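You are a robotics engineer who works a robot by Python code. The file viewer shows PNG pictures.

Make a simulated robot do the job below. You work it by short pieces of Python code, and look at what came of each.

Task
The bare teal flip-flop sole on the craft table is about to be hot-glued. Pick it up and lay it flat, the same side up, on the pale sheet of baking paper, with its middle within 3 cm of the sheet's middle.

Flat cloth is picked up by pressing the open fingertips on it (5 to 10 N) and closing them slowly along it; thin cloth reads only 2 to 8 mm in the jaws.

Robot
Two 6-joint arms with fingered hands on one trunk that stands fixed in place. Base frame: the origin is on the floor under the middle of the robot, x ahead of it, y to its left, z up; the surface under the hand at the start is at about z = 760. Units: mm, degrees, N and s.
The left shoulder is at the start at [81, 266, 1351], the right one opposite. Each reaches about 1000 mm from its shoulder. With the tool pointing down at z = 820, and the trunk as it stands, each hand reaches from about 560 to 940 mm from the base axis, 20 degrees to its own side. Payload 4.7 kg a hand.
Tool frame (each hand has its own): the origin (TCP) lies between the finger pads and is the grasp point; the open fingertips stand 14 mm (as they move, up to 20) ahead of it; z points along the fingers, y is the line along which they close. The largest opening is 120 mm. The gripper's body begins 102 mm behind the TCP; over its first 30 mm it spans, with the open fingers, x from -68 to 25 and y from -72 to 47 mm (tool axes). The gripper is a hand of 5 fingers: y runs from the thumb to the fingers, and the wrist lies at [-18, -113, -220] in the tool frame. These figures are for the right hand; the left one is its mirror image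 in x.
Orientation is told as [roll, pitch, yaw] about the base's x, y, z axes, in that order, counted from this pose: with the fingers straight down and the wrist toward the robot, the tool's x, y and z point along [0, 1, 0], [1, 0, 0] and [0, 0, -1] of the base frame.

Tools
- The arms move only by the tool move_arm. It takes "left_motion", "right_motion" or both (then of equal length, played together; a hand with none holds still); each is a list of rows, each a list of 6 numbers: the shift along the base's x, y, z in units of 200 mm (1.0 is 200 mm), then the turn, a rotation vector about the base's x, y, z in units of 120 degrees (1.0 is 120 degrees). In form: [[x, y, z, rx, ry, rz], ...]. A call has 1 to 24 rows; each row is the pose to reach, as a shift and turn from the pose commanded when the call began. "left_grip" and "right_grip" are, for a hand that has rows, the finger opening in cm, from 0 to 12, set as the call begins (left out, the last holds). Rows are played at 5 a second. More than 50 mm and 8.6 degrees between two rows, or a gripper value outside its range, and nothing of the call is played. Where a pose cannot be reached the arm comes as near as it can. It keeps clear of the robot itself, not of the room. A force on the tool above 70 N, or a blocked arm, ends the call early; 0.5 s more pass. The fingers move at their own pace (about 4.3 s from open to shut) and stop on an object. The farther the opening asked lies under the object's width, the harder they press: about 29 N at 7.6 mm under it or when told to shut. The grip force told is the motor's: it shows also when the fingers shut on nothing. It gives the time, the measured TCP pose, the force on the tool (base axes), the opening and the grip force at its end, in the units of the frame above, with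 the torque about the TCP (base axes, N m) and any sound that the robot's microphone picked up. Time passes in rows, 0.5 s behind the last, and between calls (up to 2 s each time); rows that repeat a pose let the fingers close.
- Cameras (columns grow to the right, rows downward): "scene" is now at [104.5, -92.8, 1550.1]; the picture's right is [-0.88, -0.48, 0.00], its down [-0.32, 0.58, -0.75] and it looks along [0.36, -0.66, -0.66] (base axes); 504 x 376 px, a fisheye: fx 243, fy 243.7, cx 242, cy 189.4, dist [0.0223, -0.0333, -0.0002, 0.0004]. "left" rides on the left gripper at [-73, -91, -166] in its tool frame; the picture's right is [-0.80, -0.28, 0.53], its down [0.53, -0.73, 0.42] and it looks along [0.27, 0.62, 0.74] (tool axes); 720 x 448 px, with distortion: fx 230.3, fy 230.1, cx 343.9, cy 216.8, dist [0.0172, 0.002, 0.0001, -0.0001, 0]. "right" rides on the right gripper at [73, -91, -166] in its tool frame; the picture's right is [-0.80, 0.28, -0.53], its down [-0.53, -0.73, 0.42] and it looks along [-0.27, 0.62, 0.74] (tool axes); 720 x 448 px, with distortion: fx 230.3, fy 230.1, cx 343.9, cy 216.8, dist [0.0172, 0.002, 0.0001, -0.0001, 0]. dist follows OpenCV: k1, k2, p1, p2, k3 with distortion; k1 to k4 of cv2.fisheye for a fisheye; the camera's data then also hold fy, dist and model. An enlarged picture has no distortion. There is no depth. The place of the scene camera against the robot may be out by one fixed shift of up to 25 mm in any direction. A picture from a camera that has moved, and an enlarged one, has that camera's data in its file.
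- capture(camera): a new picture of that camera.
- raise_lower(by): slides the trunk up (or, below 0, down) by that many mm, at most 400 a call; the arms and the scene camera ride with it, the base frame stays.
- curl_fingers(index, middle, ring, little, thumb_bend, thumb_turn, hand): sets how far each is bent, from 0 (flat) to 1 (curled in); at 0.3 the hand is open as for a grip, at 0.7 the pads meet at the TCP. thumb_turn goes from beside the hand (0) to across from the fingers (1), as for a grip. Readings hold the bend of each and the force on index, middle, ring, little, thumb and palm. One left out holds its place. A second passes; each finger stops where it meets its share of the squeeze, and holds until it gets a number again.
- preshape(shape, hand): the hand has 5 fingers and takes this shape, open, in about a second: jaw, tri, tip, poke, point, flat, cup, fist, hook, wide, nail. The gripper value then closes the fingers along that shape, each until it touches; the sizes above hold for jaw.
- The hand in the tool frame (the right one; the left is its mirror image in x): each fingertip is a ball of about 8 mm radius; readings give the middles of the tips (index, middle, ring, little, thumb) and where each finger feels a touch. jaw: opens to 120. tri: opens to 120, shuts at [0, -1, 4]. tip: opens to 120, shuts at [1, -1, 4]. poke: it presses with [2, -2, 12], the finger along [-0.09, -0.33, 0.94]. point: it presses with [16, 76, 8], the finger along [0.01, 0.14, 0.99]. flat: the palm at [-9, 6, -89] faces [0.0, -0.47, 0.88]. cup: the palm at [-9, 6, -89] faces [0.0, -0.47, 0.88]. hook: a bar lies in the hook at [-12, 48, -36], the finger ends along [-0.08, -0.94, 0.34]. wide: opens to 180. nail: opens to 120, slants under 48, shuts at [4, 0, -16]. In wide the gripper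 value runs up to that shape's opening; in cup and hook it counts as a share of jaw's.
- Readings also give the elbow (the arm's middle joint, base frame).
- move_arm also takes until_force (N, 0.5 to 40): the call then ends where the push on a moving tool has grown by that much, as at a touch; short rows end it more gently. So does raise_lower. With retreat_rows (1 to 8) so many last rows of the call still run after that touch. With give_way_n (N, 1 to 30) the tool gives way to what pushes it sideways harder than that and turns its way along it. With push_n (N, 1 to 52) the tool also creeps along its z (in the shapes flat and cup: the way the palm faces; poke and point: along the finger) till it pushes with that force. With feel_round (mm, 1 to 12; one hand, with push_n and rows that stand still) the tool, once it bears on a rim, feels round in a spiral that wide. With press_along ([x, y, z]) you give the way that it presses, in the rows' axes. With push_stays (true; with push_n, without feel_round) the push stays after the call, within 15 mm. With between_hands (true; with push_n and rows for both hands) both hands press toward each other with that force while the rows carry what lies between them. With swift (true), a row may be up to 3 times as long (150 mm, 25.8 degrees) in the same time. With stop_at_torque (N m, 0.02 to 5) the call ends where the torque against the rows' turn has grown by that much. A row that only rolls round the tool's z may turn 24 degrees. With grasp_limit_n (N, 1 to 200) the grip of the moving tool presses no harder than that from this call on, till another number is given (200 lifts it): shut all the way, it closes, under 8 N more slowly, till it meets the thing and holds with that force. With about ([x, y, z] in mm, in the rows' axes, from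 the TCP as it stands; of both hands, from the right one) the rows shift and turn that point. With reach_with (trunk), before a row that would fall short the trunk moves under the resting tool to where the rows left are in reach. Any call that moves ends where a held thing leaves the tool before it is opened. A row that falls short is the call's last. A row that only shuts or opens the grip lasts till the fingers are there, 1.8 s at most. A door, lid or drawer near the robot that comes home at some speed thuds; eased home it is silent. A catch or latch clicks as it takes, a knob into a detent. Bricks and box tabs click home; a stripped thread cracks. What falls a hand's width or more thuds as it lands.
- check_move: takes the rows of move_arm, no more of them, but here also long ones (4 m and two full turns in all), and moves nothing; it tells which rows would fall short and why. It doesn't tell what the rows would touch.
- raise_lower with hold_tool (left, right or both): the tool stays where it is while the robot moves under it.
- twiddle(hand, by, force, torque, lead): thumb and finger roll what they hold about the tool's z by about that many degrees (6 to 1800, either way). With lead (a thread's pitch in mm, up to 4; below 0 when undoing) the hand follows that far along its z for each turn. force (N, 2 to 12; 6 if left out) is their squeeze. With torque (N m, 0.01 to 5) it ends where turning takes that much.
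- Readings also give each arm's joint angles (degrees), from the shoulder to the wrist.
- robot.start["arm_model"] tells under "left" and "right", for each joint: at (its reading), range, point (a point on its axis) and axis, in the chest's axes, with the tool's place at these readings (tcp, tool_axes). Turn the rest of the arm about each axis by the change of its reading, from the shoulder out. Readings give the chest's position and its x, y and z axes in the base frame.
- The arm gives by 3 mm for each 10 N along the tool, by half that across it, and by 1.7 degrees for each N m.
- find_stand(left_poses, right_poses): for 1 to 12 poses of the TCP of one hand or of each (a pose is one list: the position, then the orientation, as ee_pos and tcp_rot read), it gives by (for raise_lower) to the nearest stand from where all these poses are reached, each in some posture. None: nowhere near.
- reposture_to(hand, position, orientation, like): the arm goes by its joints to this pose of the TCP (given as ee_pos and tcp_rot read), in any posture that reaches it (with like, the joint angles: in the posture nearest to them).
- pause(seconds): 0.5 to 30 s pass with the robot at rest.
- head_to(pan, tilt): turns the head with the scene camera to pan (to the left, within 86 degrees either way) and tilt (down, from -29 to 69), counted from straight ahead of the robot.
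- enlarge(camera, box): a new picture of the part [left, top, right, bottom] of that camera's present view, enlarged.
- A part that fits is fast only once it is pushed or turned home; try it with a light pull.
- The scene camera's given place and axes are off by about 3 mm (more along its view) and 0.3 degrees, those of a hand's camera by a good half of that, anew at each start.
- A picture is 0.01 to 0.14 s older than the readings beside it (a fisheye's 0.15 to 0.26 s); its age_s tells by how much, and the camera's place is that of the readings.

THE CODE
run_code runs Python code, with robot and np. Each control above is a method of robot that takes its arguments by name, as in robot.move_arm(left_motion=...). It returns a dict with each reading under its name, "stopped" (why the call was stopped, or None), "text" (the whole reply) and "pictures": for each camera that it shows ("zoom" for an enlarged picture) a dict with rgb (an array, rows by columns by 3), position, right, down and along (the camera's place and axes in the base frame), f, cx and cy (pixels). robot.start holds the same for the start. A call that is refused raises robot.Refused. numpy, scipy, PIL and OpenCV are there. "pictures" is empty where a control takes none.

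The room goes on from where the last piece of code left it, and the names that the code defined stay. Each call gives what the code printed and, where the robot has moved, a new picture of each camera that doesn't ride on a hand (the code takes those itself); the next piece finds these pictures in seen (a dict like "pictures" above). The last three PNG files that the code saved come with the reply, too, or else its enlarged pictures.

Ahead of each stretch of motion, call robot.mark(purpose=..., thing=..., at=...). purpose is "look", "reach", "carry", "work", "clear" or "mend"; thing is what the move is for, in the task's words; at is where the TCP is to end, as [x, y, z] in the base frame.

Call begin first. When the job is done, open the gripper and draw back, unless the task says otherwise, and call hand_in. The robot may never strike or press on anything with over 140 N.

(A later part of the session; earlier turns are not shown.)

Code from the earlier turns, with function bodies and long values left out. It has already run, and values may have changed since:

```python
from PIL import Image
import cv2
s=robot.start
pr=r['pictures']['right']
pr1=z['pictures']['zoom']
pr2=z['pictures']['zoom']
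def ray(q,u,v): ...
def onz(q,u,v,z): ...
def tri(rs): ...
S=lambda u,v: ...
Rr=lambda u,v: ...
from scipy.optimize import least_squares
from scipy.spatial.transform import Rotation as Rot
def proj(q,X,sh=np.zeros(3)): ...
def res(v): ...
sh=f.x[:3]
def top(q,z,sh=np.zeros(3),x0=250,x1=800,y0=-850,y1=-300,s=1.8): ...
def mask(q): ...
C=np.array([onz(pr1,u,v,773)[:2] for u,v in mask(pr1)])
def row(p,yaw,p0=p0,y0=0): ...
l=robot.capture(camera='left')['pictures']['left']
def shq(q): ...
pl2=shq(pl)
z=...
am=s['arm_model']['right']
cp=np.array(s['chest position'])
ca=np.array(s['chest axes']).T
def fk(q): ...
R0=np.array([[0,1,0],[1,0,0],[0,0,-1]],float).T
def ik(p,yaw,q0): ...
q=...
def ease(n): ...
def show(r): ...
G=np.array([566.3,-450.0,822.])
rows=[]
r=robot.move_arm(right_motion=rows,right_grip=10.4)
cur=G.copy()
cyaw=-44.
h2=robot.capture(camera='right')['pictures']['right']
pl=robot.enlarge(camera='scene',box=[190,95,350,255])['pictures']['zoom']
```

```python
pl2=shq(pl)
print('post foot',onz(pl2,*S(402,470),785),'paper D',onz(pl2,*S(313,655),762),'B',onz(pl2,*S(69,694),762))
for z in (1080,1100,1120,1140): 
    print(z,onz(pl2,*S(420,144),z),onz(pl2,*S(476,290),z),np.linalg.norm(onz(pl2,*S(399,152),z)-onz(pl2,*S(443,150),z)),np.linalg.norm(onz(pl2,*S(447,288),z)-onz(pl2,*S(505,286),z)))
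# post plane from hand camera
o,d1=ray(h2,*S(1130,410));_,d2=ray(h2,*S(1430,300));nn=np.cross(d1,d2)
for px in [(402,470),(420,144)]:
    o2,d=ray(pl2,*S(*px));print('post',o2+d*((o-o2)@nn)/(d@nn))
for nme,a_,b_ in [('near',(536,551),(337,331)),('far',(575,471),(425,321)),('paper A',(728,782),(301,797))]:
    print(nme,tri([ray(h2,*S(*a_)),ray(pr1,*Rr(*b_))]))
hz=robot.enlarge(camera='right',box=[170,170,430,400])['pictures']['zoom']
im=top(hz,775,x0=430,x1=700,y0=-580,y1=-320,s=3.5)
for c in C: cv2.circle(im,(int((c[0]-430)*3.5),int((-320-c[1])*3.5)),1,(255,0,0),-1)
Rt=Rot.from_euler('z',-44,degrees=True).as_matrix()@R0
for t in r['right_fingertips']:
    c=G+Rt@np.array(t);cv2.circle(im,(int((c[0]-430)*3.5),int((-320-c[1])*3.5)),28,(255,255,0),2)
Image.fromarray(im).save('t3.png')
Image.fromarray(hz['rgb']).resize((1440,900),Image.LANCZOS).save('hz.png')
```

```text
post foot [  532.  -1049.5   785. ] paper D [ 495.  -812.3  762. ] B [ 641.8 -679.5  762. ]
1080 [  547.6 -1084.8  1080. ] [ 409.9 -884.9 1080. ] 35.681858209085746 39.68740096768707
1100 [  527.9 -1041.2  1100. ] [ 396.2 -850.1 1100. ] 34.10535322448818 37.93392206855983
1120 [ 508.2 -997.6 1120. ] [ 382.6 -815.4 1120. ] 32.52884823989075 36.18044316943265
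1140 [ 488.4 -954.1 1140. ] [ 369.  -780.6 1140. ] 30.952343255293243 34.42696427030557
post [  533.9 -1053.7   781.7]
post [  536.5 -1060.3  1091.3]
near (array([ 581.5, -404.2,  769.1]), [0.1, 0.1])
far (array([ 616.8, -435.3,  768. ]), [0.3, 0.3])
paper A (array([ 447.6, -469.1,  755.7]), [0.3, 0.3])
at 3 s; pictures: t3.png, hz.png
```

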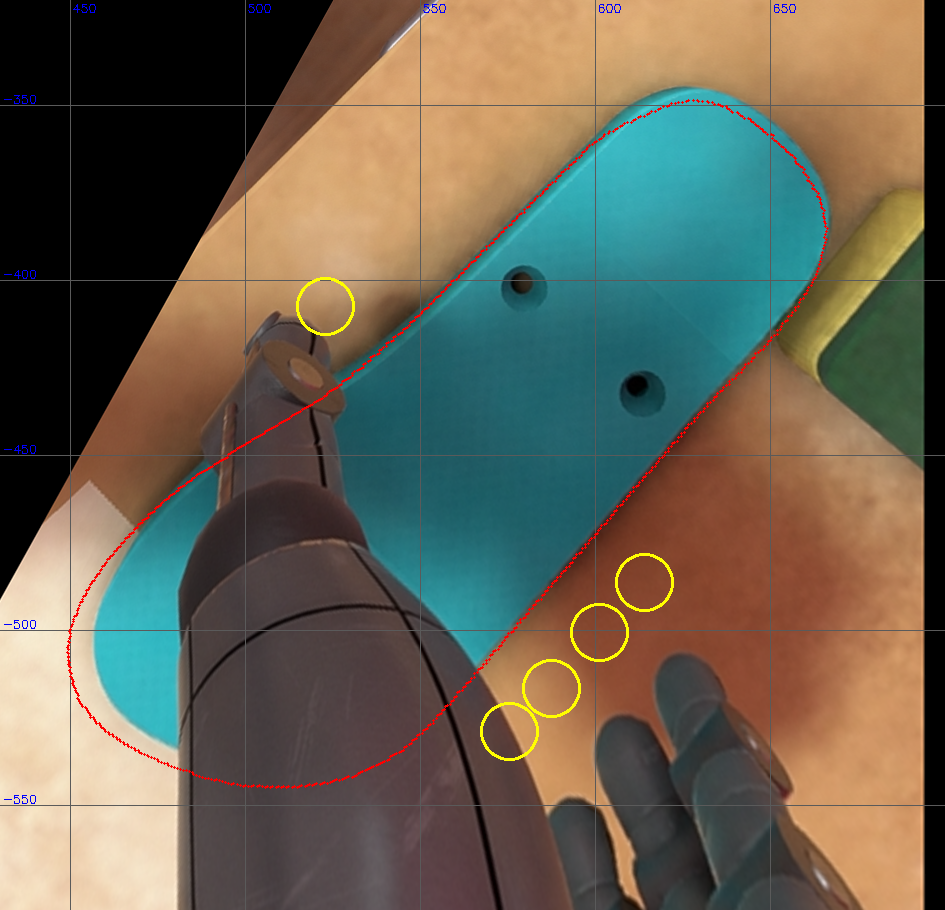

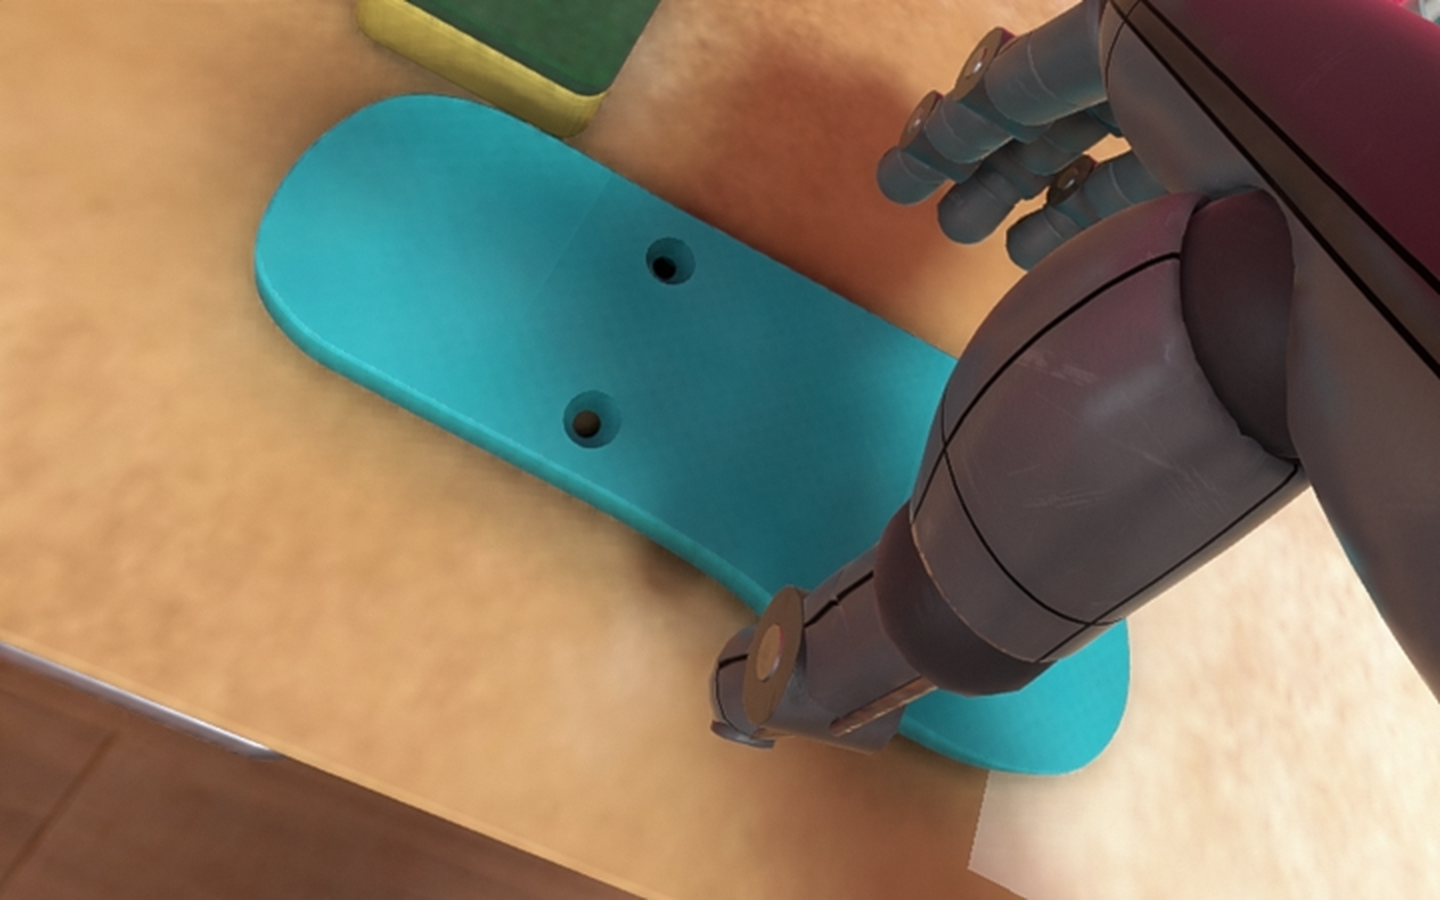

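```python
C=np.array([onz(pr1,u,v,767)[:2] for u,v in mask(pr1)])
M=cv2.moments(C.astype(np.float32));cen=np.array([M['m10'],M['m01']])/M['m00'];print(cen,cv2.minAreaRect(C.astype(np.float32)))
robot.mark(purpose='reach',thing='teal flip-flop sole',at=[569,-450.5,769])
zs_=[817,812,807,802,797,792,787,782,778,775,773,771.5,770,769,768,767,766,765]
rows=[row([cur[0]+2.7*min(1,(i+1)/5),cur[1]-.5*min(1,(i+1)/5),z_],cyaw,cur,cyaw) for i,z_ in enumerate(zs_)]
r=robot.move_arm(right_motion=rows,until_force=3);show(r);print(r['text'])
hz=robot.enlarge(camera='right',box=[170,130,450,400])['pictures']['zoom']
Image.fromarray(hz['rgb']).resize((1440,900),Image.LANCZOS).save('hz.png')
```

```text
[ 562.4 -452.8] ((568.3932495117188, -453.8735656738281), (260.93780517578125, 100.23021697998047), 39.84001922607422)
stopped stopped in row 16 (right hand): the force on the tool changed by as much as was asked; the commanded pose now lies on the row's line, as far along as the tool got
t 7.1
right_ee_pos [566.1, -449.2, 773.1]
right_tcp_rot [0.1, -0.2, -43.9]
right_ft_force [0.2, 0.4, 0.6]
right_wrist_torque [-0.07, -0.01, 0.04]
right_width 104.4
right_finger_force 0.0
right_finger forces [0.0, 1.2, 0.0, 0.0, 0.0, 0.1]
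right_fingertips [[7.0, 59.7, 4.7], [-13.5, 61.2, 3.4], [-33.2, 61.6, 0.3], [-50.5, 61.5, -18.9], [0.4, -60.5, 4.1]]
right_joint angles [5.4, 18.2, 0.0, 99.4, -8.8, -78.5, 47.9]
right_elbow [142.2, -396.9, 947.8]
chest position [4.9, -0.3, 1348.2]
t: 7.1
left_ee_pos: [728.4, 264.6, 934.4]
left_tcp_rot: [0.1, 0.1, 0.0]
left_ft_force: [0.1, 0.1, -0.4]
left_wrist_torque: [0.02, 0.02, 0.02]
left_width: 119.8
left_finger_force: 0.0
left_shape: jaw
left_bend: [0.3, 0.3, 0.3, 0.3, 0.3, 0.97]
left_finger forces: [0.0, 0.1, 0.0, 0.0, 0.0, 0.0]
left_fingertips: [[-6.4, 67.8, 4.4], [12.6, 69.0, 4.6], [33.2, 68.9, -0.5], [51.2, 67.1, -22.7], [0.2, -69.2, 2.4]]
left_joint angles: [30.5, 11.8, 0.0, 94.2, 8.3, -86.6, 9.3]
left_elbow: [323.7, 332.2, 1008.1]
right_ee_pos: [566.1, -449.2, 773.1]
right_tcp_rot: [0.1, -0.2, -43.9]
right_ft_force: [0.2, 0.4, 0.6]
right_wrist_torque: [-0.07, -0.01, 0.04]
right_width: 104.4
right_finger_force: 0.0
right_shape: jaw
right_bend: [0.35, 0.35, 0.35, 0.35, 0.35, 0.98]
right_finger forces: [0.0, 1.2, 0.0, 0.0, 0.0, 0.1]
right_fingertips: [[7.0, 59.7, 4.7], [-13.5, 61.2, 3.4], [-33.2, 61.6, 0.3], [-50.5, 61.5, -18.9], [0.4, -60.5, 4.1]]
right_touch: [-, [-9.8, 61.5, 14.4], -, -, -]
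right_joint angles: [5.4, 18.2, 0.0, 99.4, -8.8, -78.5, 47.9]
right_elbow: [142.2, -396.9, 947.8]
right joints allow a turn about the tool's z of: [70.0, -180.0]
trunk travel left (down, up): [-825.0, 115.0]
chest position: [4.9, -0.3, 1348.2]
chest axes: [[1.0, 0.0, -0.0036], [0.0, 1.0, 0.0004], [0.0036, -0.0004, 1.0]]
head pan, tilt: [-61.1, 41.0]
stopped in row 16 (right hand): the force on the tool changed by as much as was asked; the commanded pose now lies on the row's line, as far along as the tool got
at 7 s; pictures: scene, hz.png
```

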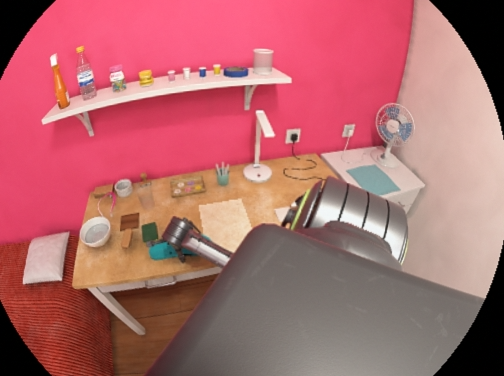

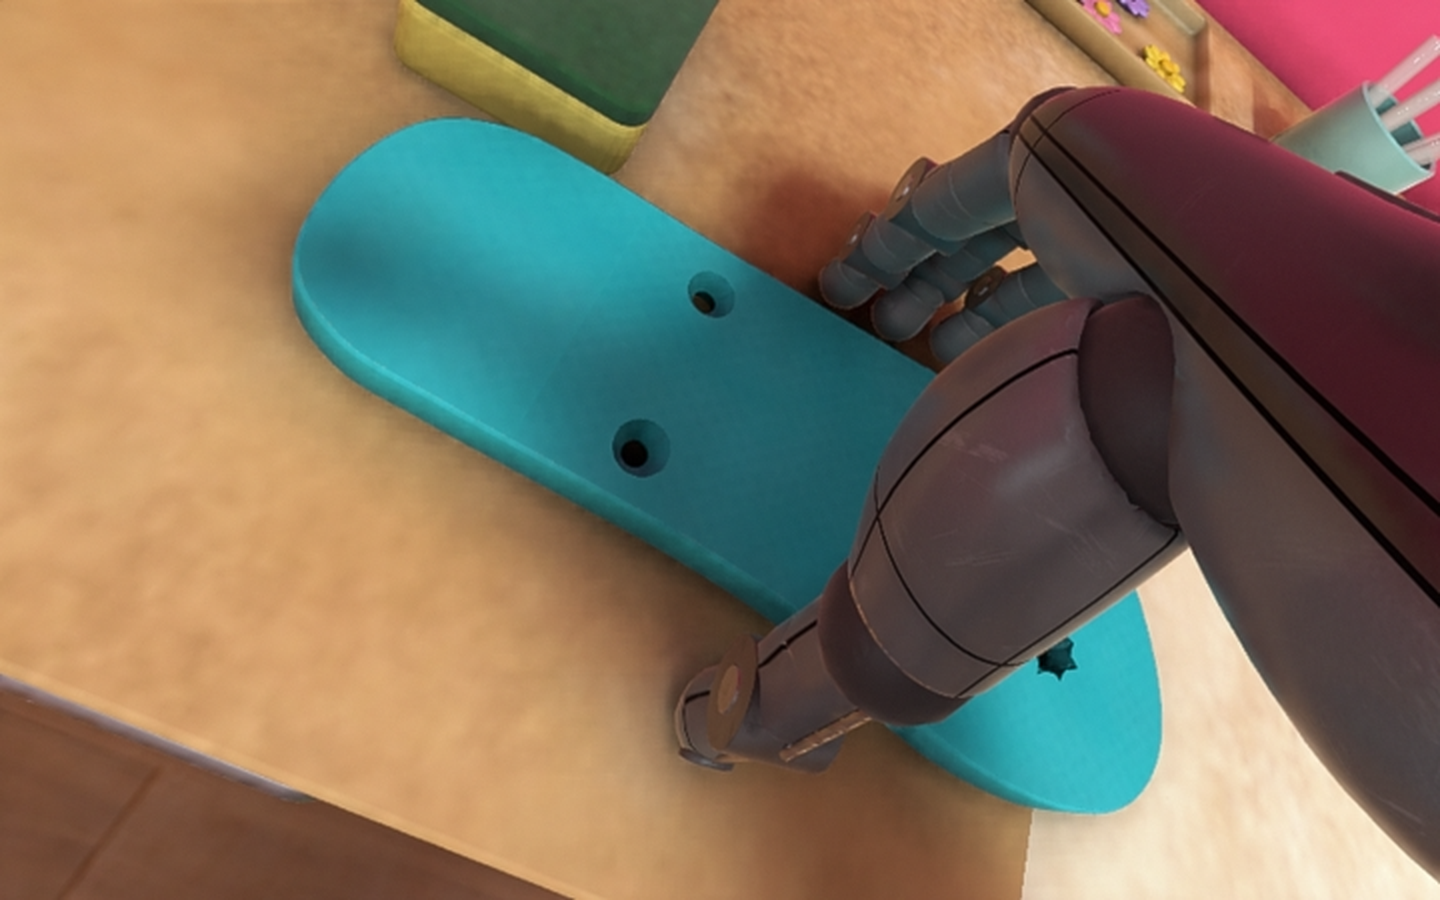

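```python
robot.mark(purpose='reach',thing='teal flip-flop sole',at=[566,-449,773])
r=robot.move_arm(right_motion=[[0]*6]*4,right_grip=6.5,grasp_limit_n=14);show(r);print(r.get('right_touch'))
hz=robot.enlarge(camera='right',box=[170,130,450,400])['pictures']['zoom'];hg=hz;rg=r
Image.fromarray(hz['rgb']).resize((1440,900),Image.LANCZOS).save('hz.png')
```

```text
stopped None
t 8.9
right_ee_pos [566.2, -449.5, 773.4]
right_tcp_rot [0.1, -0.2, -43.9]
right_ft_force [0.1, -0.1, 1.3]
right_wrist_torque [-0.09, -0.08, -0.01]
right_width 76.5
right_finger_force 13.7
right_finger forces [7.2, 5.9, 1.6, 0.1, 12.2, 0.1]
right_fingertips [[7.3, 46.3, 5.1], [-12.9, 47.1, 4.6], [-33.4, 48.0, 0.2], [-50.5, 43.2, -14.9], [-0.6, -46.9, 3.9]]
right_joint angles [5.4, 18.2, 0.0, 99.4, -8.7, -78.6, 47.9]
right_elbow [146.2, -398.5, 946.1]
chest position [4.9, -0.4, 1348.2]
[[6.3, 39.9, 5.3], [-12.0, 43.0, 7.2], [-33.0, 40.4, 0.2], None, [-1.0, -40.5, 3.7]]
at 9 s; pictures: scene, hz.png
```

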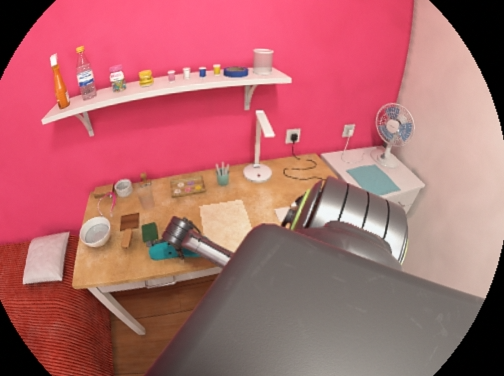

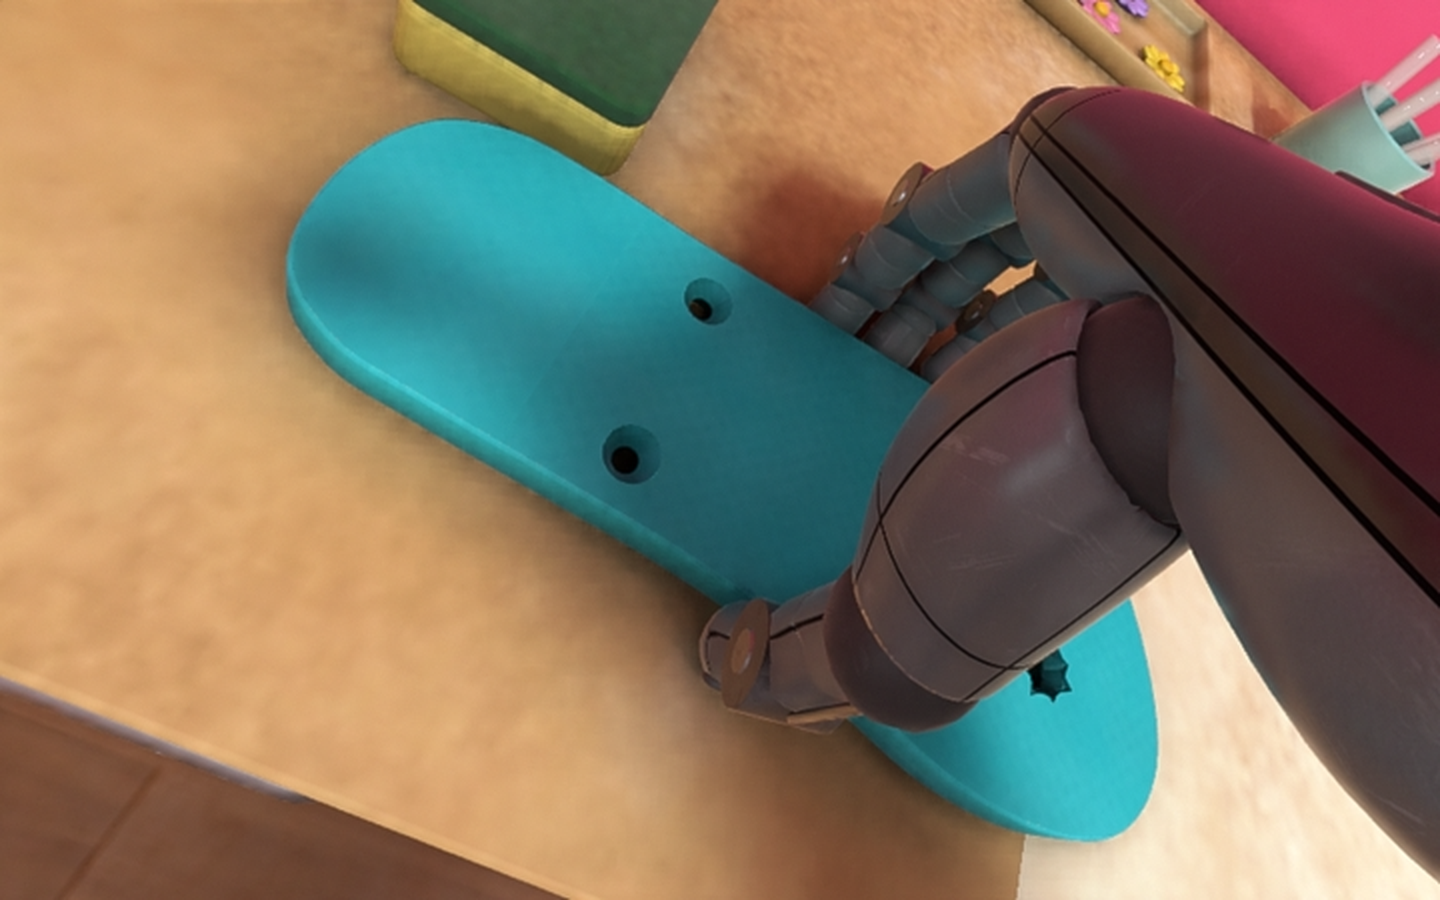

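```python
H0=np.array([onz(pr1,*Rr(*b),770)[:2] for b in [(337,331),(425,321),(428,692)]])
H1=np.array([onz(hg,*S(*b),770)[:2] for b in [(631,454),(708,301),(1048,675)]])
print(H0,H1)
a0=H0-H0.mean(0);a1=H1-H1.mean(0)
th=np.arctan2((a0[:,0]*a1[:,1]-a0[:,1]*a1[:,0]).sum(),(a0*a1).sum());print('turned',np.degrees(th))
R2=lambda t:np.array([[np.cos(t),-np.sin(t)],[np.sin(t),np.cos(t)]])
C=np.array([onz(pr1,u,v,768)[:2] for u,v in mask(pr1)])
C1=(C-H0.mean(0))@R2(th).T+H1.mean(0)
M=cv2.moments(C1.astype(np.float32));c1=np.array([M['m10'],M['m01']])/M['m00'];rect=cv2.minAreaRect(C1.astype(np.float32));print(c1,rect)
mid=(c1+np.array(rect[0]))/2
PA,PB,PC=[onz(pr2,*Rr(*b),757.5)[:2] for b in [(209,175),(573,62),(297,783)]]
pm=(PB+PC)/2;pang=np.degrees(np.arctan2(*(PA-PB)[::-1]));print(PA,PB,PC,pm,pang)
pl=robot.enlarge(camera='scene',box=[240,100,290,150])['pictures']['zoom']
Image.fromarray(pl['rgb']).resize((1008,1008),Image.LANCZOS).save('zl.png')
```

```text
[[ 581.  -404.5]
 [ 615.5 -435.7]
 [ 498.3 -500.5]] [[ 578.5 -403. ]
 [ 612.3 -435.1]
 [ 490.2 -497.1]]
turned -2.1826967394217007
[ 556.9 -450.9] ((562.8306274414062, -452.235107421875), (260.2643737792969, 99.97152709960938), 37.65734100341797)
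[ 446.8 -469.3] [ 644.2 -681.9] [ 300.9 -605.7] [ 472.6 -643.8] 132.86833496513785
at 9 s; pictures: zl.png
```

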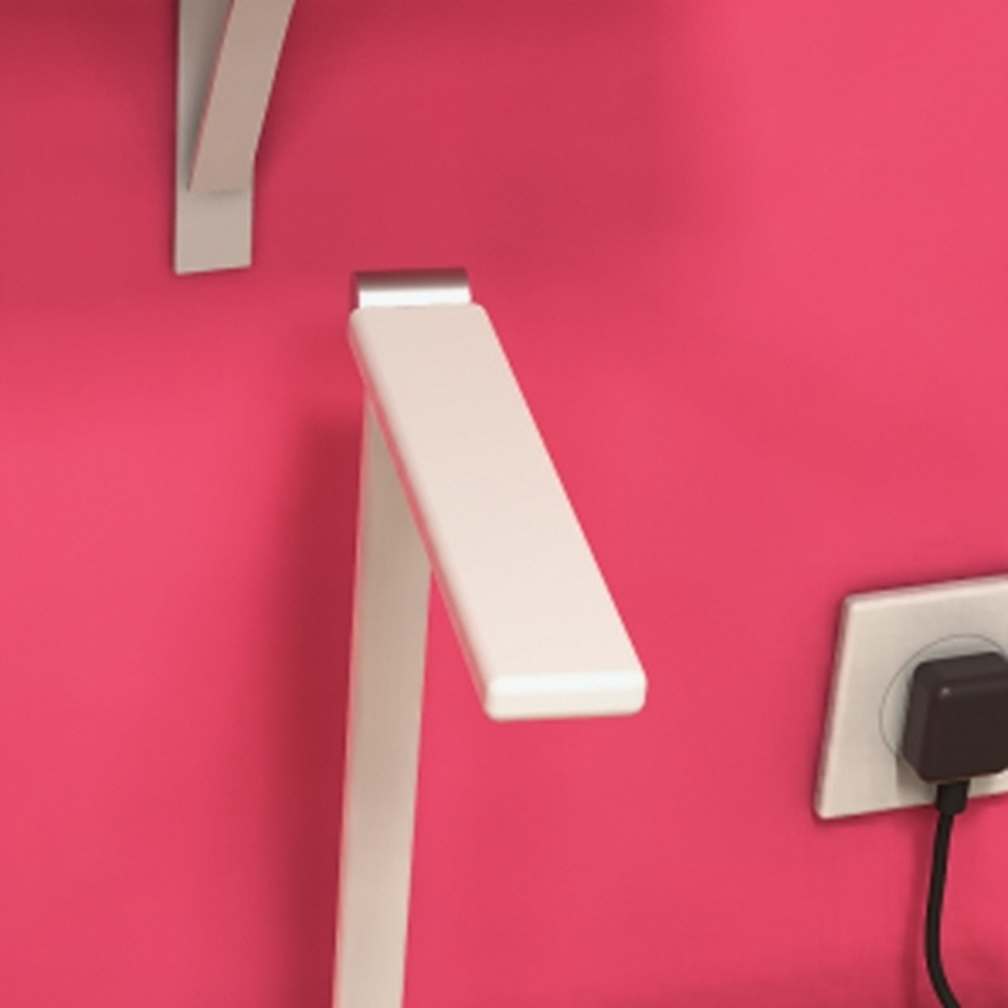

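```python
pl2=shq(pl)
def pln(a,b):
    n=np.cross(ray(pl2,*S(*a))[1],ray(pl2,*S(*b))[1]);return n/np.linalg.norm(n)
dv=np.cross(pln((349,335),(484,706)),pln((485,310),(645,675)));dv/=np.linalg.norm(dv);print('dir',dv*100)
e=onz(pl2,*S(635,714),1090)-onz(pl2,*S(495,720),1090);print('end edge',e,np.degrees(np.arctan2(e[1],e[0])))
print('hinge',onz(pl2,*S(412,285),1093))
for z in (1080,1090,1100,1110,1120):
    t_=onz(pl2,*S(566,695),z);d_=t_-onz(pl2,*S(412,288),1092);print(t_,np.degrees(np.arctan2(d_[1],d_[0])))
cur=np.array(rg['right_ee_pos'],float);cyaw=-44.
dy=92.
tgt=pm-R2(np.radians(dy))@(mid-cur[:2]);print('tcp target',tgt)
N=24;path=[]
for i in range(1,N+1):
    t=np.clip((i-4)/(N-4),0,1);e=t*t*(3-2*t)
    u=min(1,i/8);up=48*u*u*(3-2*u);w=np.clip((i-16)/8,0,1);up-=24*w*w*(3-2*w)
    path.append((np.r_[cur[:2]+(tgt-cur[:2])*e,cur[2]+up],cyaw+dy*e))
rows=[row(p_,y_,cur,cyaw) for p_,y_ in path]
print(robot.check_move(right_motion=rows)['text'])
q=np.array(rg['right_joint angles'])
for p_,y_ in path[::3]+path[-1:]:
    q=ik(p_,y_,q);pts=fk(q)[2];print(p_,round(y_),q,'wrist',pts[5],round(np.linalg.norm(pts[5]-[402,-865,1090])),round(np.linalg.norm(pts[5]-[372,-787,1130])))
```

```text
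dir [-56.8  82.3   1.7]
end edge [-28. -19.   0.] -145.90233672167722
hinge [  535.8 -1059.1  1093. ]
[ 408.  -881.8 1080. ] 125.75058795649798
[ 401.2 -864.5 1090. ] 124.63652275572721
[ 394.4 -847.2 1100. ] 123.68057762966161
[ 387.7 -829.9 1110. ] 122.85175565452221
[ 380.9 -812.6 1120. ] 122.12656749767831
tcp target [ 470.3 -637.6]
every row is in reach
right fingertips at the last pose, as now bent (base frame): [[496.0, -598.0, 792.0], [512.0, -611.0, 792.0], [527.0, -623.0, 797.0], [536.0, -639.0, 811.0], [439.0, -672.0, 793.0]]
[ 566.2 -449.5  775.5] -44 [  5.8  18.2   0.   98.6  -8.7 -78.5  47.9] wrist [ 472.3 -383.5  995.8] 496 437
[ 566.2 -449.5  797.4] -44 [  6.2  19.1  -0.  101.7  -7.6 -82.1  47.6] wrist [ 472.3 -383.5 1017.7] 492 431
[ 560.4 -460.9  819.3] -38 [  5.2  23.3   0.  105.3  -1.3 -82.3  43.7] wrist [ 460.5 -404.4 1039.6] 467 403
[ 545.5 -490.1  821.4] -24 [  1.3  31.8   0.  105.6  13.  -73.1  33.4] wrist [ 434.7 -460.  1041.7] 409 344
[ 525.4 -529.5  821.4] -5 [ -2.8  42.4  -0.  101.4  34.4 -59.6  13.6] wrist [ 410.9 -537.6 1041.7] 331 267
[ 504.  -571.4  821.4] 16 [ -4.4  50.7  -0.   92.5  62.  -51.9 -19.1] wrist [ 399.6 -619.1 1041.7] 251 192
[ 485.3 -608.2  813.8] 34 [ -2.5  54.   -0.   80.6  83.6 -56.5 -52.7] wrist [ 400.7 -685.8 1034.1] 188 142
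[ 472.9 -632.3  801.1] 45 [  0.8  54.2  -0.   70.4  91.4 -64.4 -72.9] wrist [ 406.1 -725.6 1021.4] 155 129
[ 470.3 -637.6  797.4] 48 [  1.7  54.    0.   67.8  92.3 -66.5 -77.1] wrist [ 407.6 -733.8 1017.7] 150 129
at 9 s; pictures: scene
```

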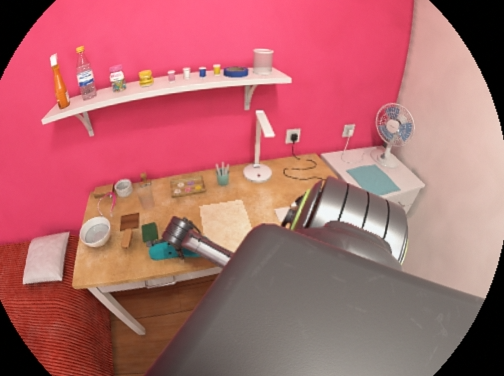

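```python
robot.mark(purpose='carry',thing='teal flip-flop sole',at=[float(tgt[0]),float(tgt[1]),774])
r=robot.move_arm(right_motion=rows);show(r);print(r.get('right_touch'))
hz=robot.enlarge(camera='right',box=[170,130,450,400])['pictures']['zoom']
Image.fromarray(hz['rgb']).resize((1440,900),Image.LANCZOS).save('hz.png')
h3=robot.capture(camera='right')['pictures']['right']
pz2=robot.enlarge(camera='scene',box=[130,130,290,290])['pictures']['zoom']
Image.fromarray(pz2['rgb']).resize((1008,1008),Image.LANCZOS).save('zs.png')
```

```text
stopped stopped in row 17 (right hand): the held thing left the tool; the commanded pose is now the measured one
t 12.7
right_ee_pos [499.5, -578.9, 819.4]
right_tcp_rot [-0.1, 0.2, 19.4]
right_ft_force [-0.4, 0.0, -0.8]
right_wrist_torque [0.01, 0.03, -0.01]
right_width 63.9
right_finger_force 0.0
right_finger forces [0.1, 0.0, 0.1, 0.1, 0.1, 0.1]
right_fingertips [[7.0, 40.3, 5.3], [-12.9, 40.9, 4.4], [-33.0, 41.2, 0.0], [-50.5, 43.2, -14.9], [0.1, -42.8, 3.4]]
right_joint angles [-4.5, 51.9, 0.0, 91.1, 66.8, -52.0, -25.4]
right_elbow [72.8, -601.8, 1082.7]
chest position [4.5, -2.9, 1348.0]
None
at 13 s; pictures: scene, hz.png, zs.png
```

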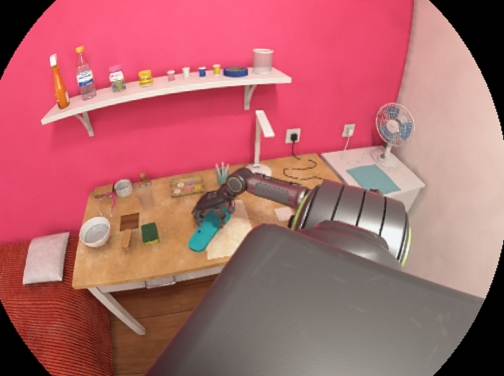

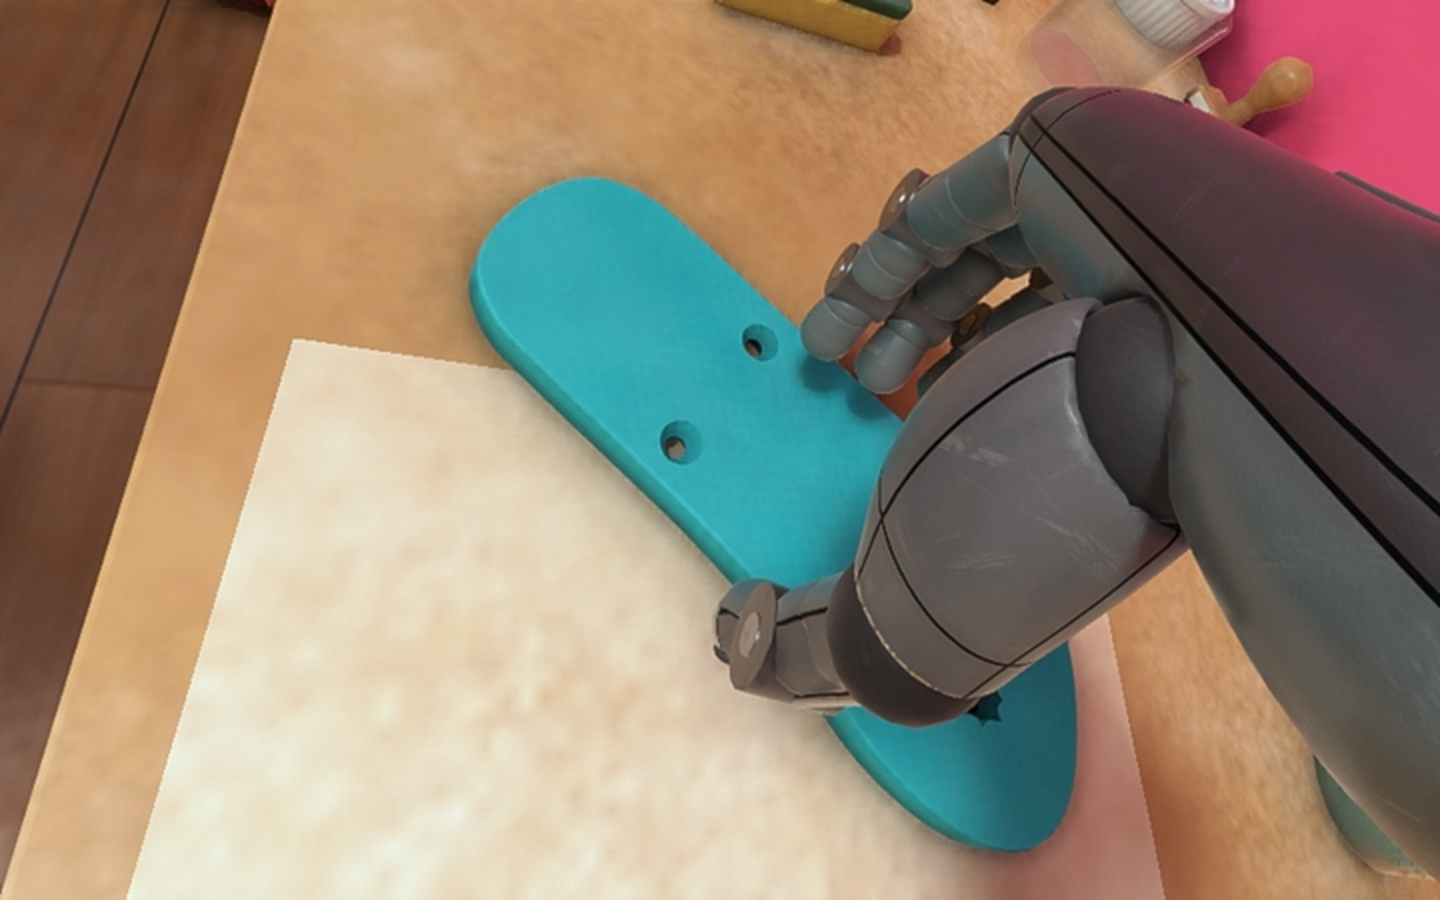

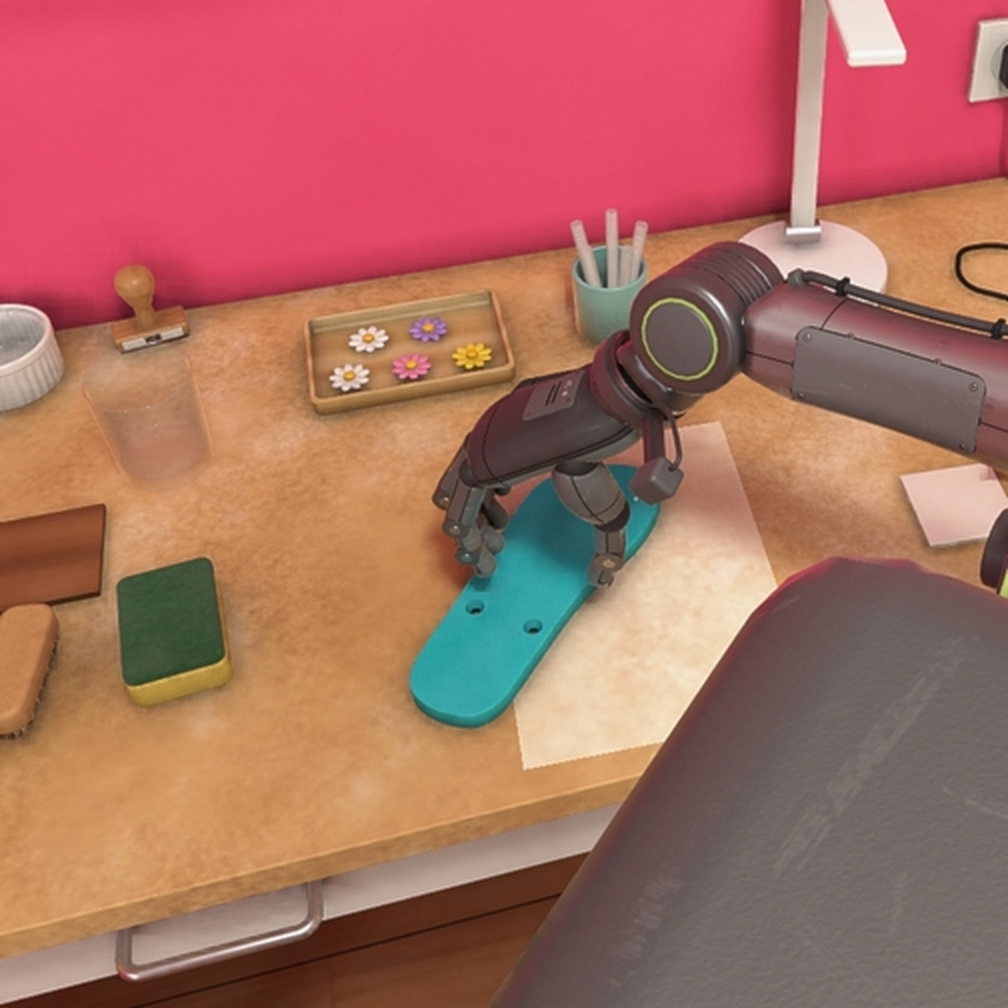

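```python
print(r['text'][-600:])
hd=hz
pf=robot.enlarge(camera='scene',box=[180,190,250,260])['pictures']['zoom']
Image.fromarray(pf['rgb']).resize((1008,1008),Image.LANCZOS).save('zs.png')
H2=np.array([onz(hd,*S(*b),770)[:2] for b in [(681,442),(759,342),(985,706)]]);print(H2,np.linalg.norm(H2[0]-H2[1]),np.linalg.norm(H2[0]-H2[2]),np.linalg.norm(H0[0]-H0[1]),np.linalg.norm(H0[0]-H0[2]))
def fit(H):
    a1=H-H.mean(0);th=np.arctan2((a0[:,0]*a1[:,1]-a0[:,1]*a1[:,0]).sum(),(a0*a1).sum())
    Cn=(C-H0.mean(0))@R2(th).T+H.mean(0);M=cv2.moments(Cn.astype(np.float32))
    return Cn,np.array([M['m10'],M['m01']])/M['m00'],42.25+np.degrees(th)
C2,c2,ang2=fit(H2);print(c2,ang2)
im=top(hd,770,x0=390,x1=660,y0=-700,y1=-400,s=3.2)
for c in C2: cv2.circle(im,(int((c[0]-390)*3.2),int((-400-c[1])*3.2)),1,(255,0,0),-1)
Image.fromarray(im).save('t3.png')
print('paper A',onz(hd,*S(293,339),757))
hf=robot.enlarge(camera='right',box=[290,190,400,345])['pictures']['zoom']
Image.fromarray(hf['rgb']).resize((1440,900),Image.LANCZOS).save('hz.png')
```

```text
0, 0.1, 0.1, 0.1, 0.1]
right_fingertips: [[7.0, 40.3, 5.3], [-12.9, 40.9, 4.4], [-33.0, 41.2, 0.0], [-50.5, 43.2, -14.9], [0.1, -42.8, 3.4]]
right_joint angles: [-4.5, 51.9, 0.0, 91.1, 66.8, -52.0, -25.4]
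right_elbow: [72.8, -601.8, 1082.7]
right joints allow a turn about the tool's z of: [130.0, -100.0]
trunk travel left (down, up): [-825.0, 115.0]
chest position: [4.5, -2.9, 1348.0]
chest axes: [[1.0, 0.0, -0.0032], [0.0, 1.0, 0.0017], [0.0032, -0.0017, 1.0]]
head pan, tilt: [-61.1, 41.0]
stopped in row 17 (right hand): the held thing left the tool; the commanded pose is now the measured one
[[ 497.8 -553.8]
 [ 543.5 -548. ]
 [ 513.8 -682.8]] 46.123943024777574 130.01469137234872 46.54409766215795 126.74326380475149
[ 520.7 -601.2] 90.55833499315321
paper A [ 443.5 -465.1  757. ]
at 13 s; pictures: zs.png, t3.png, hz.png
```

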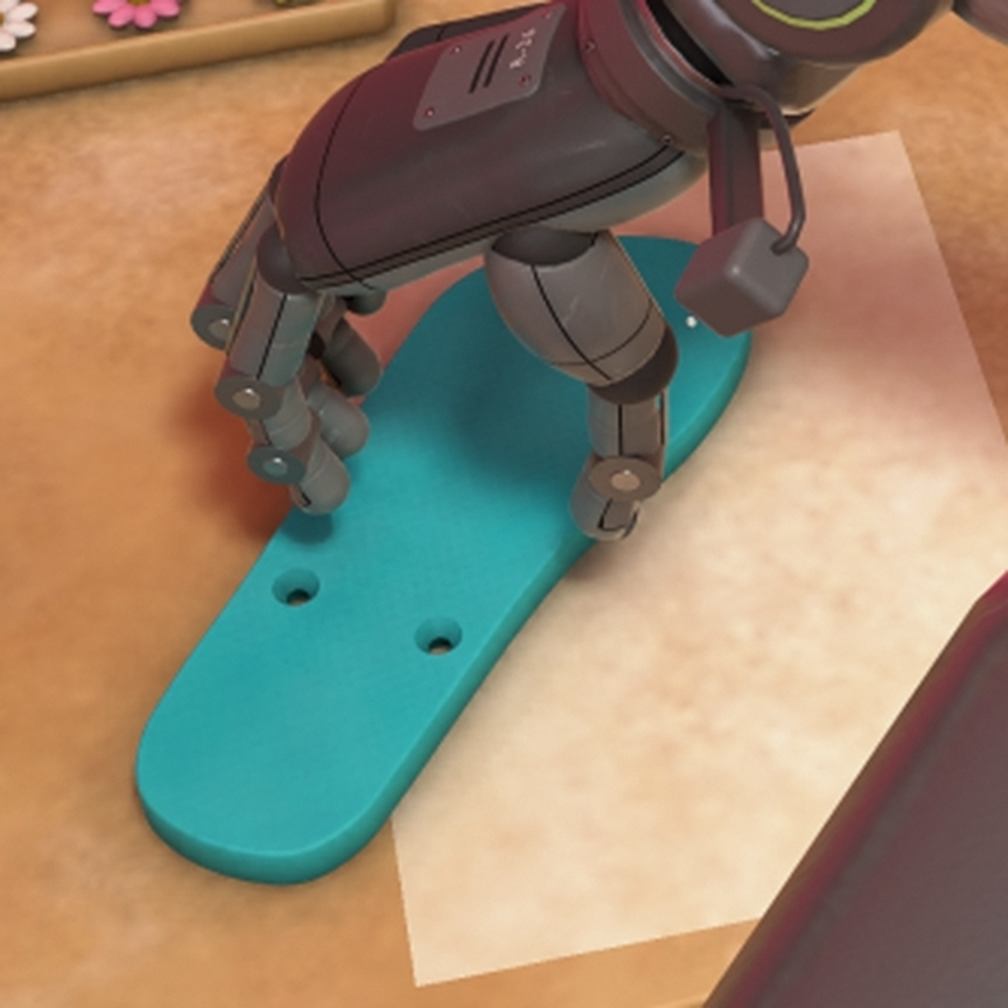

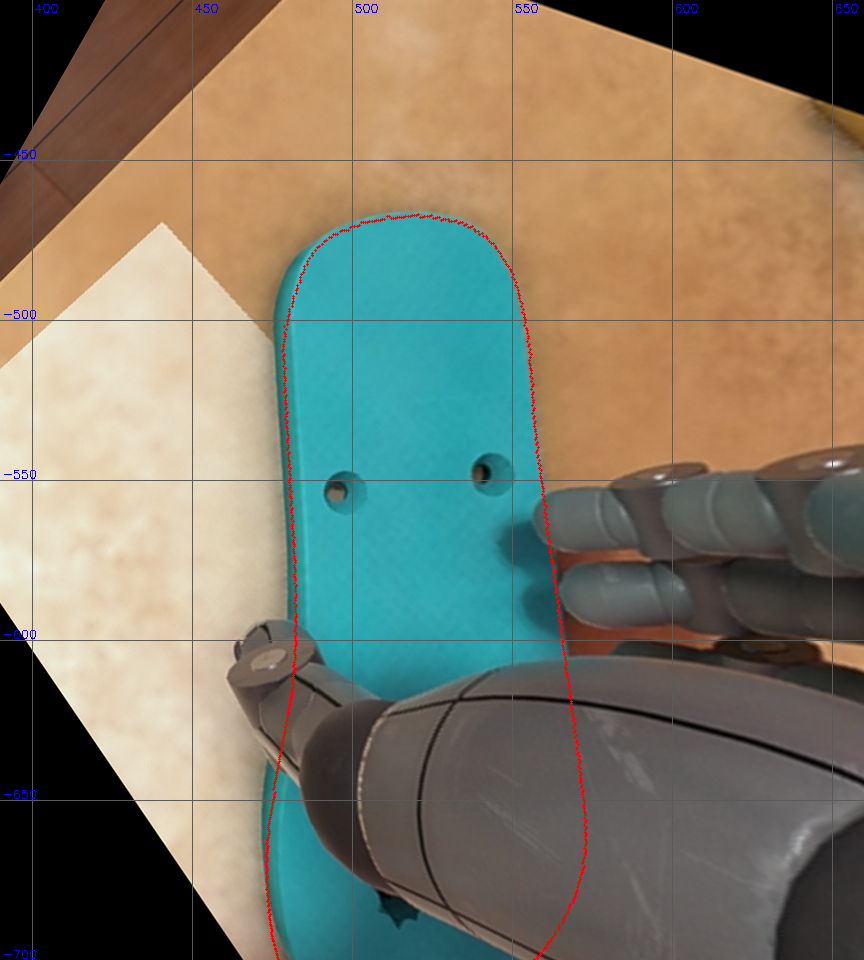

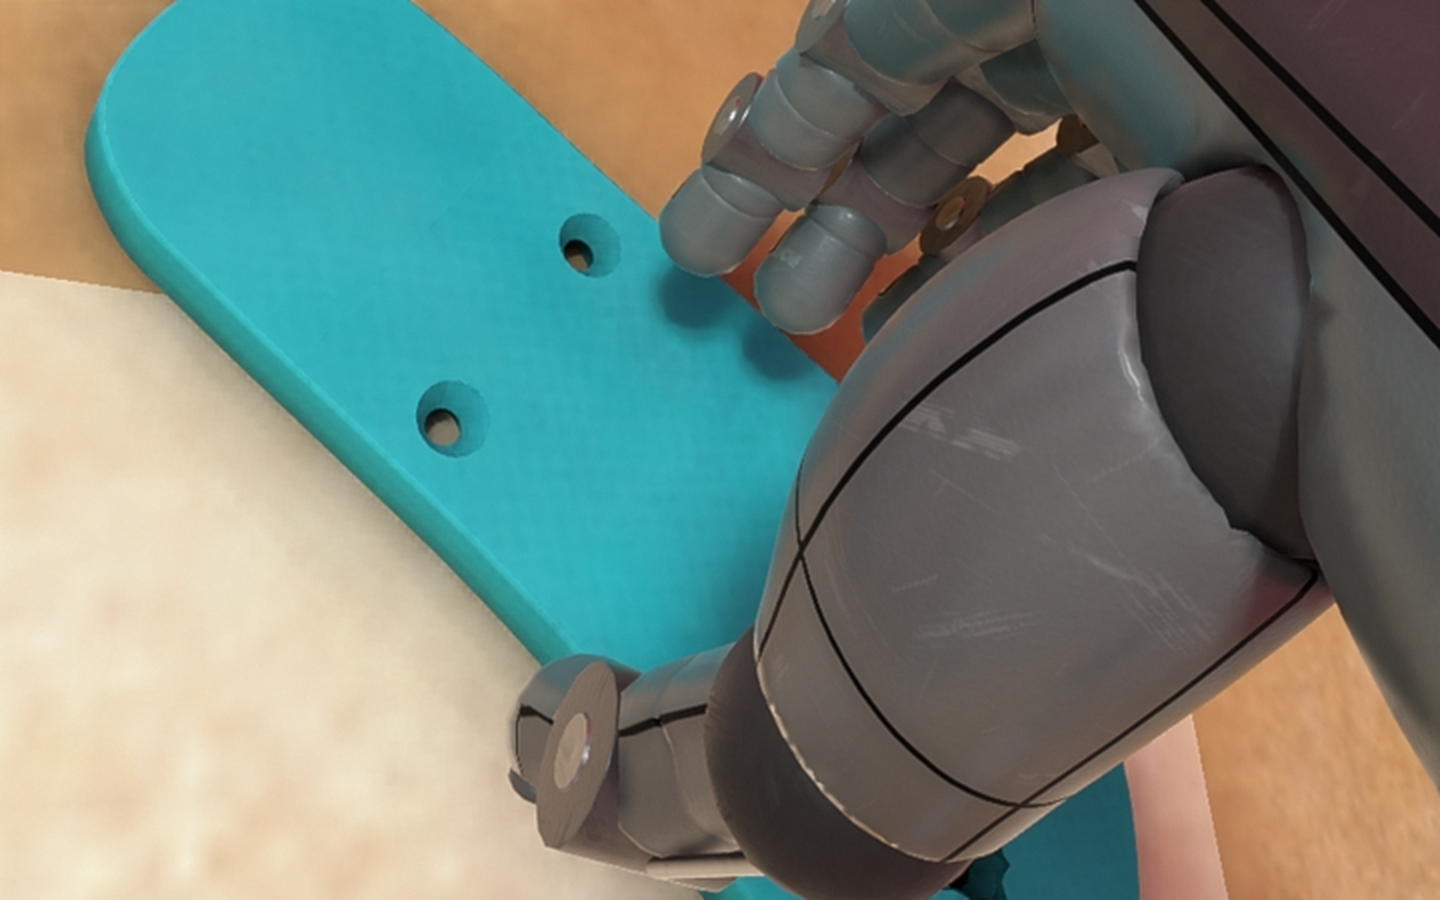

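```python
robot.mark(purpose='mend',thing='teal flip-flop sole',at=[525.6,-599.2,773])
r=robot.preshape(shape='tri',hand='right');print(r['right_fingertips'],r['right_width'],r['right_ee_pos'])
cur=np.array([499.5,-578.9,819.4]);cyaw=19.4
G=np.array([526.0,-599.2])
zs_=[818.5,817,814.5,811.5,808,804,800,795.5,791,786,781.5,778,775.5,774,773,772,771,770,769,768]
rows=[]
for i,z_ in enumerate(zs_):
    t=min(1,(i+1)/8);e=np.sin(t*np.pi/2)
    rows.append(row(np.r_[cur[:2]+(G-cur[:2])*e,z_],cyaw+(4.5-cyaw)*e,cur,cyaw))
if r['right_width']>100:
    r=robot.move_arm(right_motion=rows,right_grip=10.2,until_force=4);show(r);print(r.get('right_touch'))
hz=robot.enlarge(camera='right',box=[170,130,450,400])['pictures']['zoom']
Image.fromarray(hz['rgb']).resize((1440,900),Image.LANCZOS).save('hz.png')
```

```text
[[9.8, 67.1, 4.2], [-9.8, 67.4, 4.8], [-30.4, -8.5, -58.3], [-44.0, -11.4, -69.6], [-0.6, -68.0, 3.2]] 113.6 [499.7, -578.5, 819.4]
stopped stopped in row 18 (right hand): the force on the tool changed by as much as was asked; the commanded pose now lies on the row's line, as far along as the tool got
t 17.9
right_ee_pos [527.5, -597.9, 774.1]
right_tcp_rot [0.1, -0.2, 4.4]
right_ft_force [-0.7, 0.1, 1.5]
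right_wrist_torque [-0.03, -0.11, 0.02]
right_width 100.8
right_finger_force 0.1
right_finger forces [0.0, 1.8, 0.0, 0.0, 0.0, 0.0]
right_fingertips [[10.3, 59.8, 5.3], [-10.2, 58.8, 3.9], [-30.0, -7.2, -64.6], [-43.4, -10.2, -73.6], [-0.2, -59.9, 2.7]]
right_joint angles [-1.4, 45.9, 0.0, 84.0, 53.7, -47.7, -12.4]
right_elbow [92.4, -573.6, 1048.4]
chest position [5.3, -2.3, 1347.5]
[None, [-15.6, 61.0, 13.7], None, None, None]
at 18 s; pictures: scene, hz.png
```

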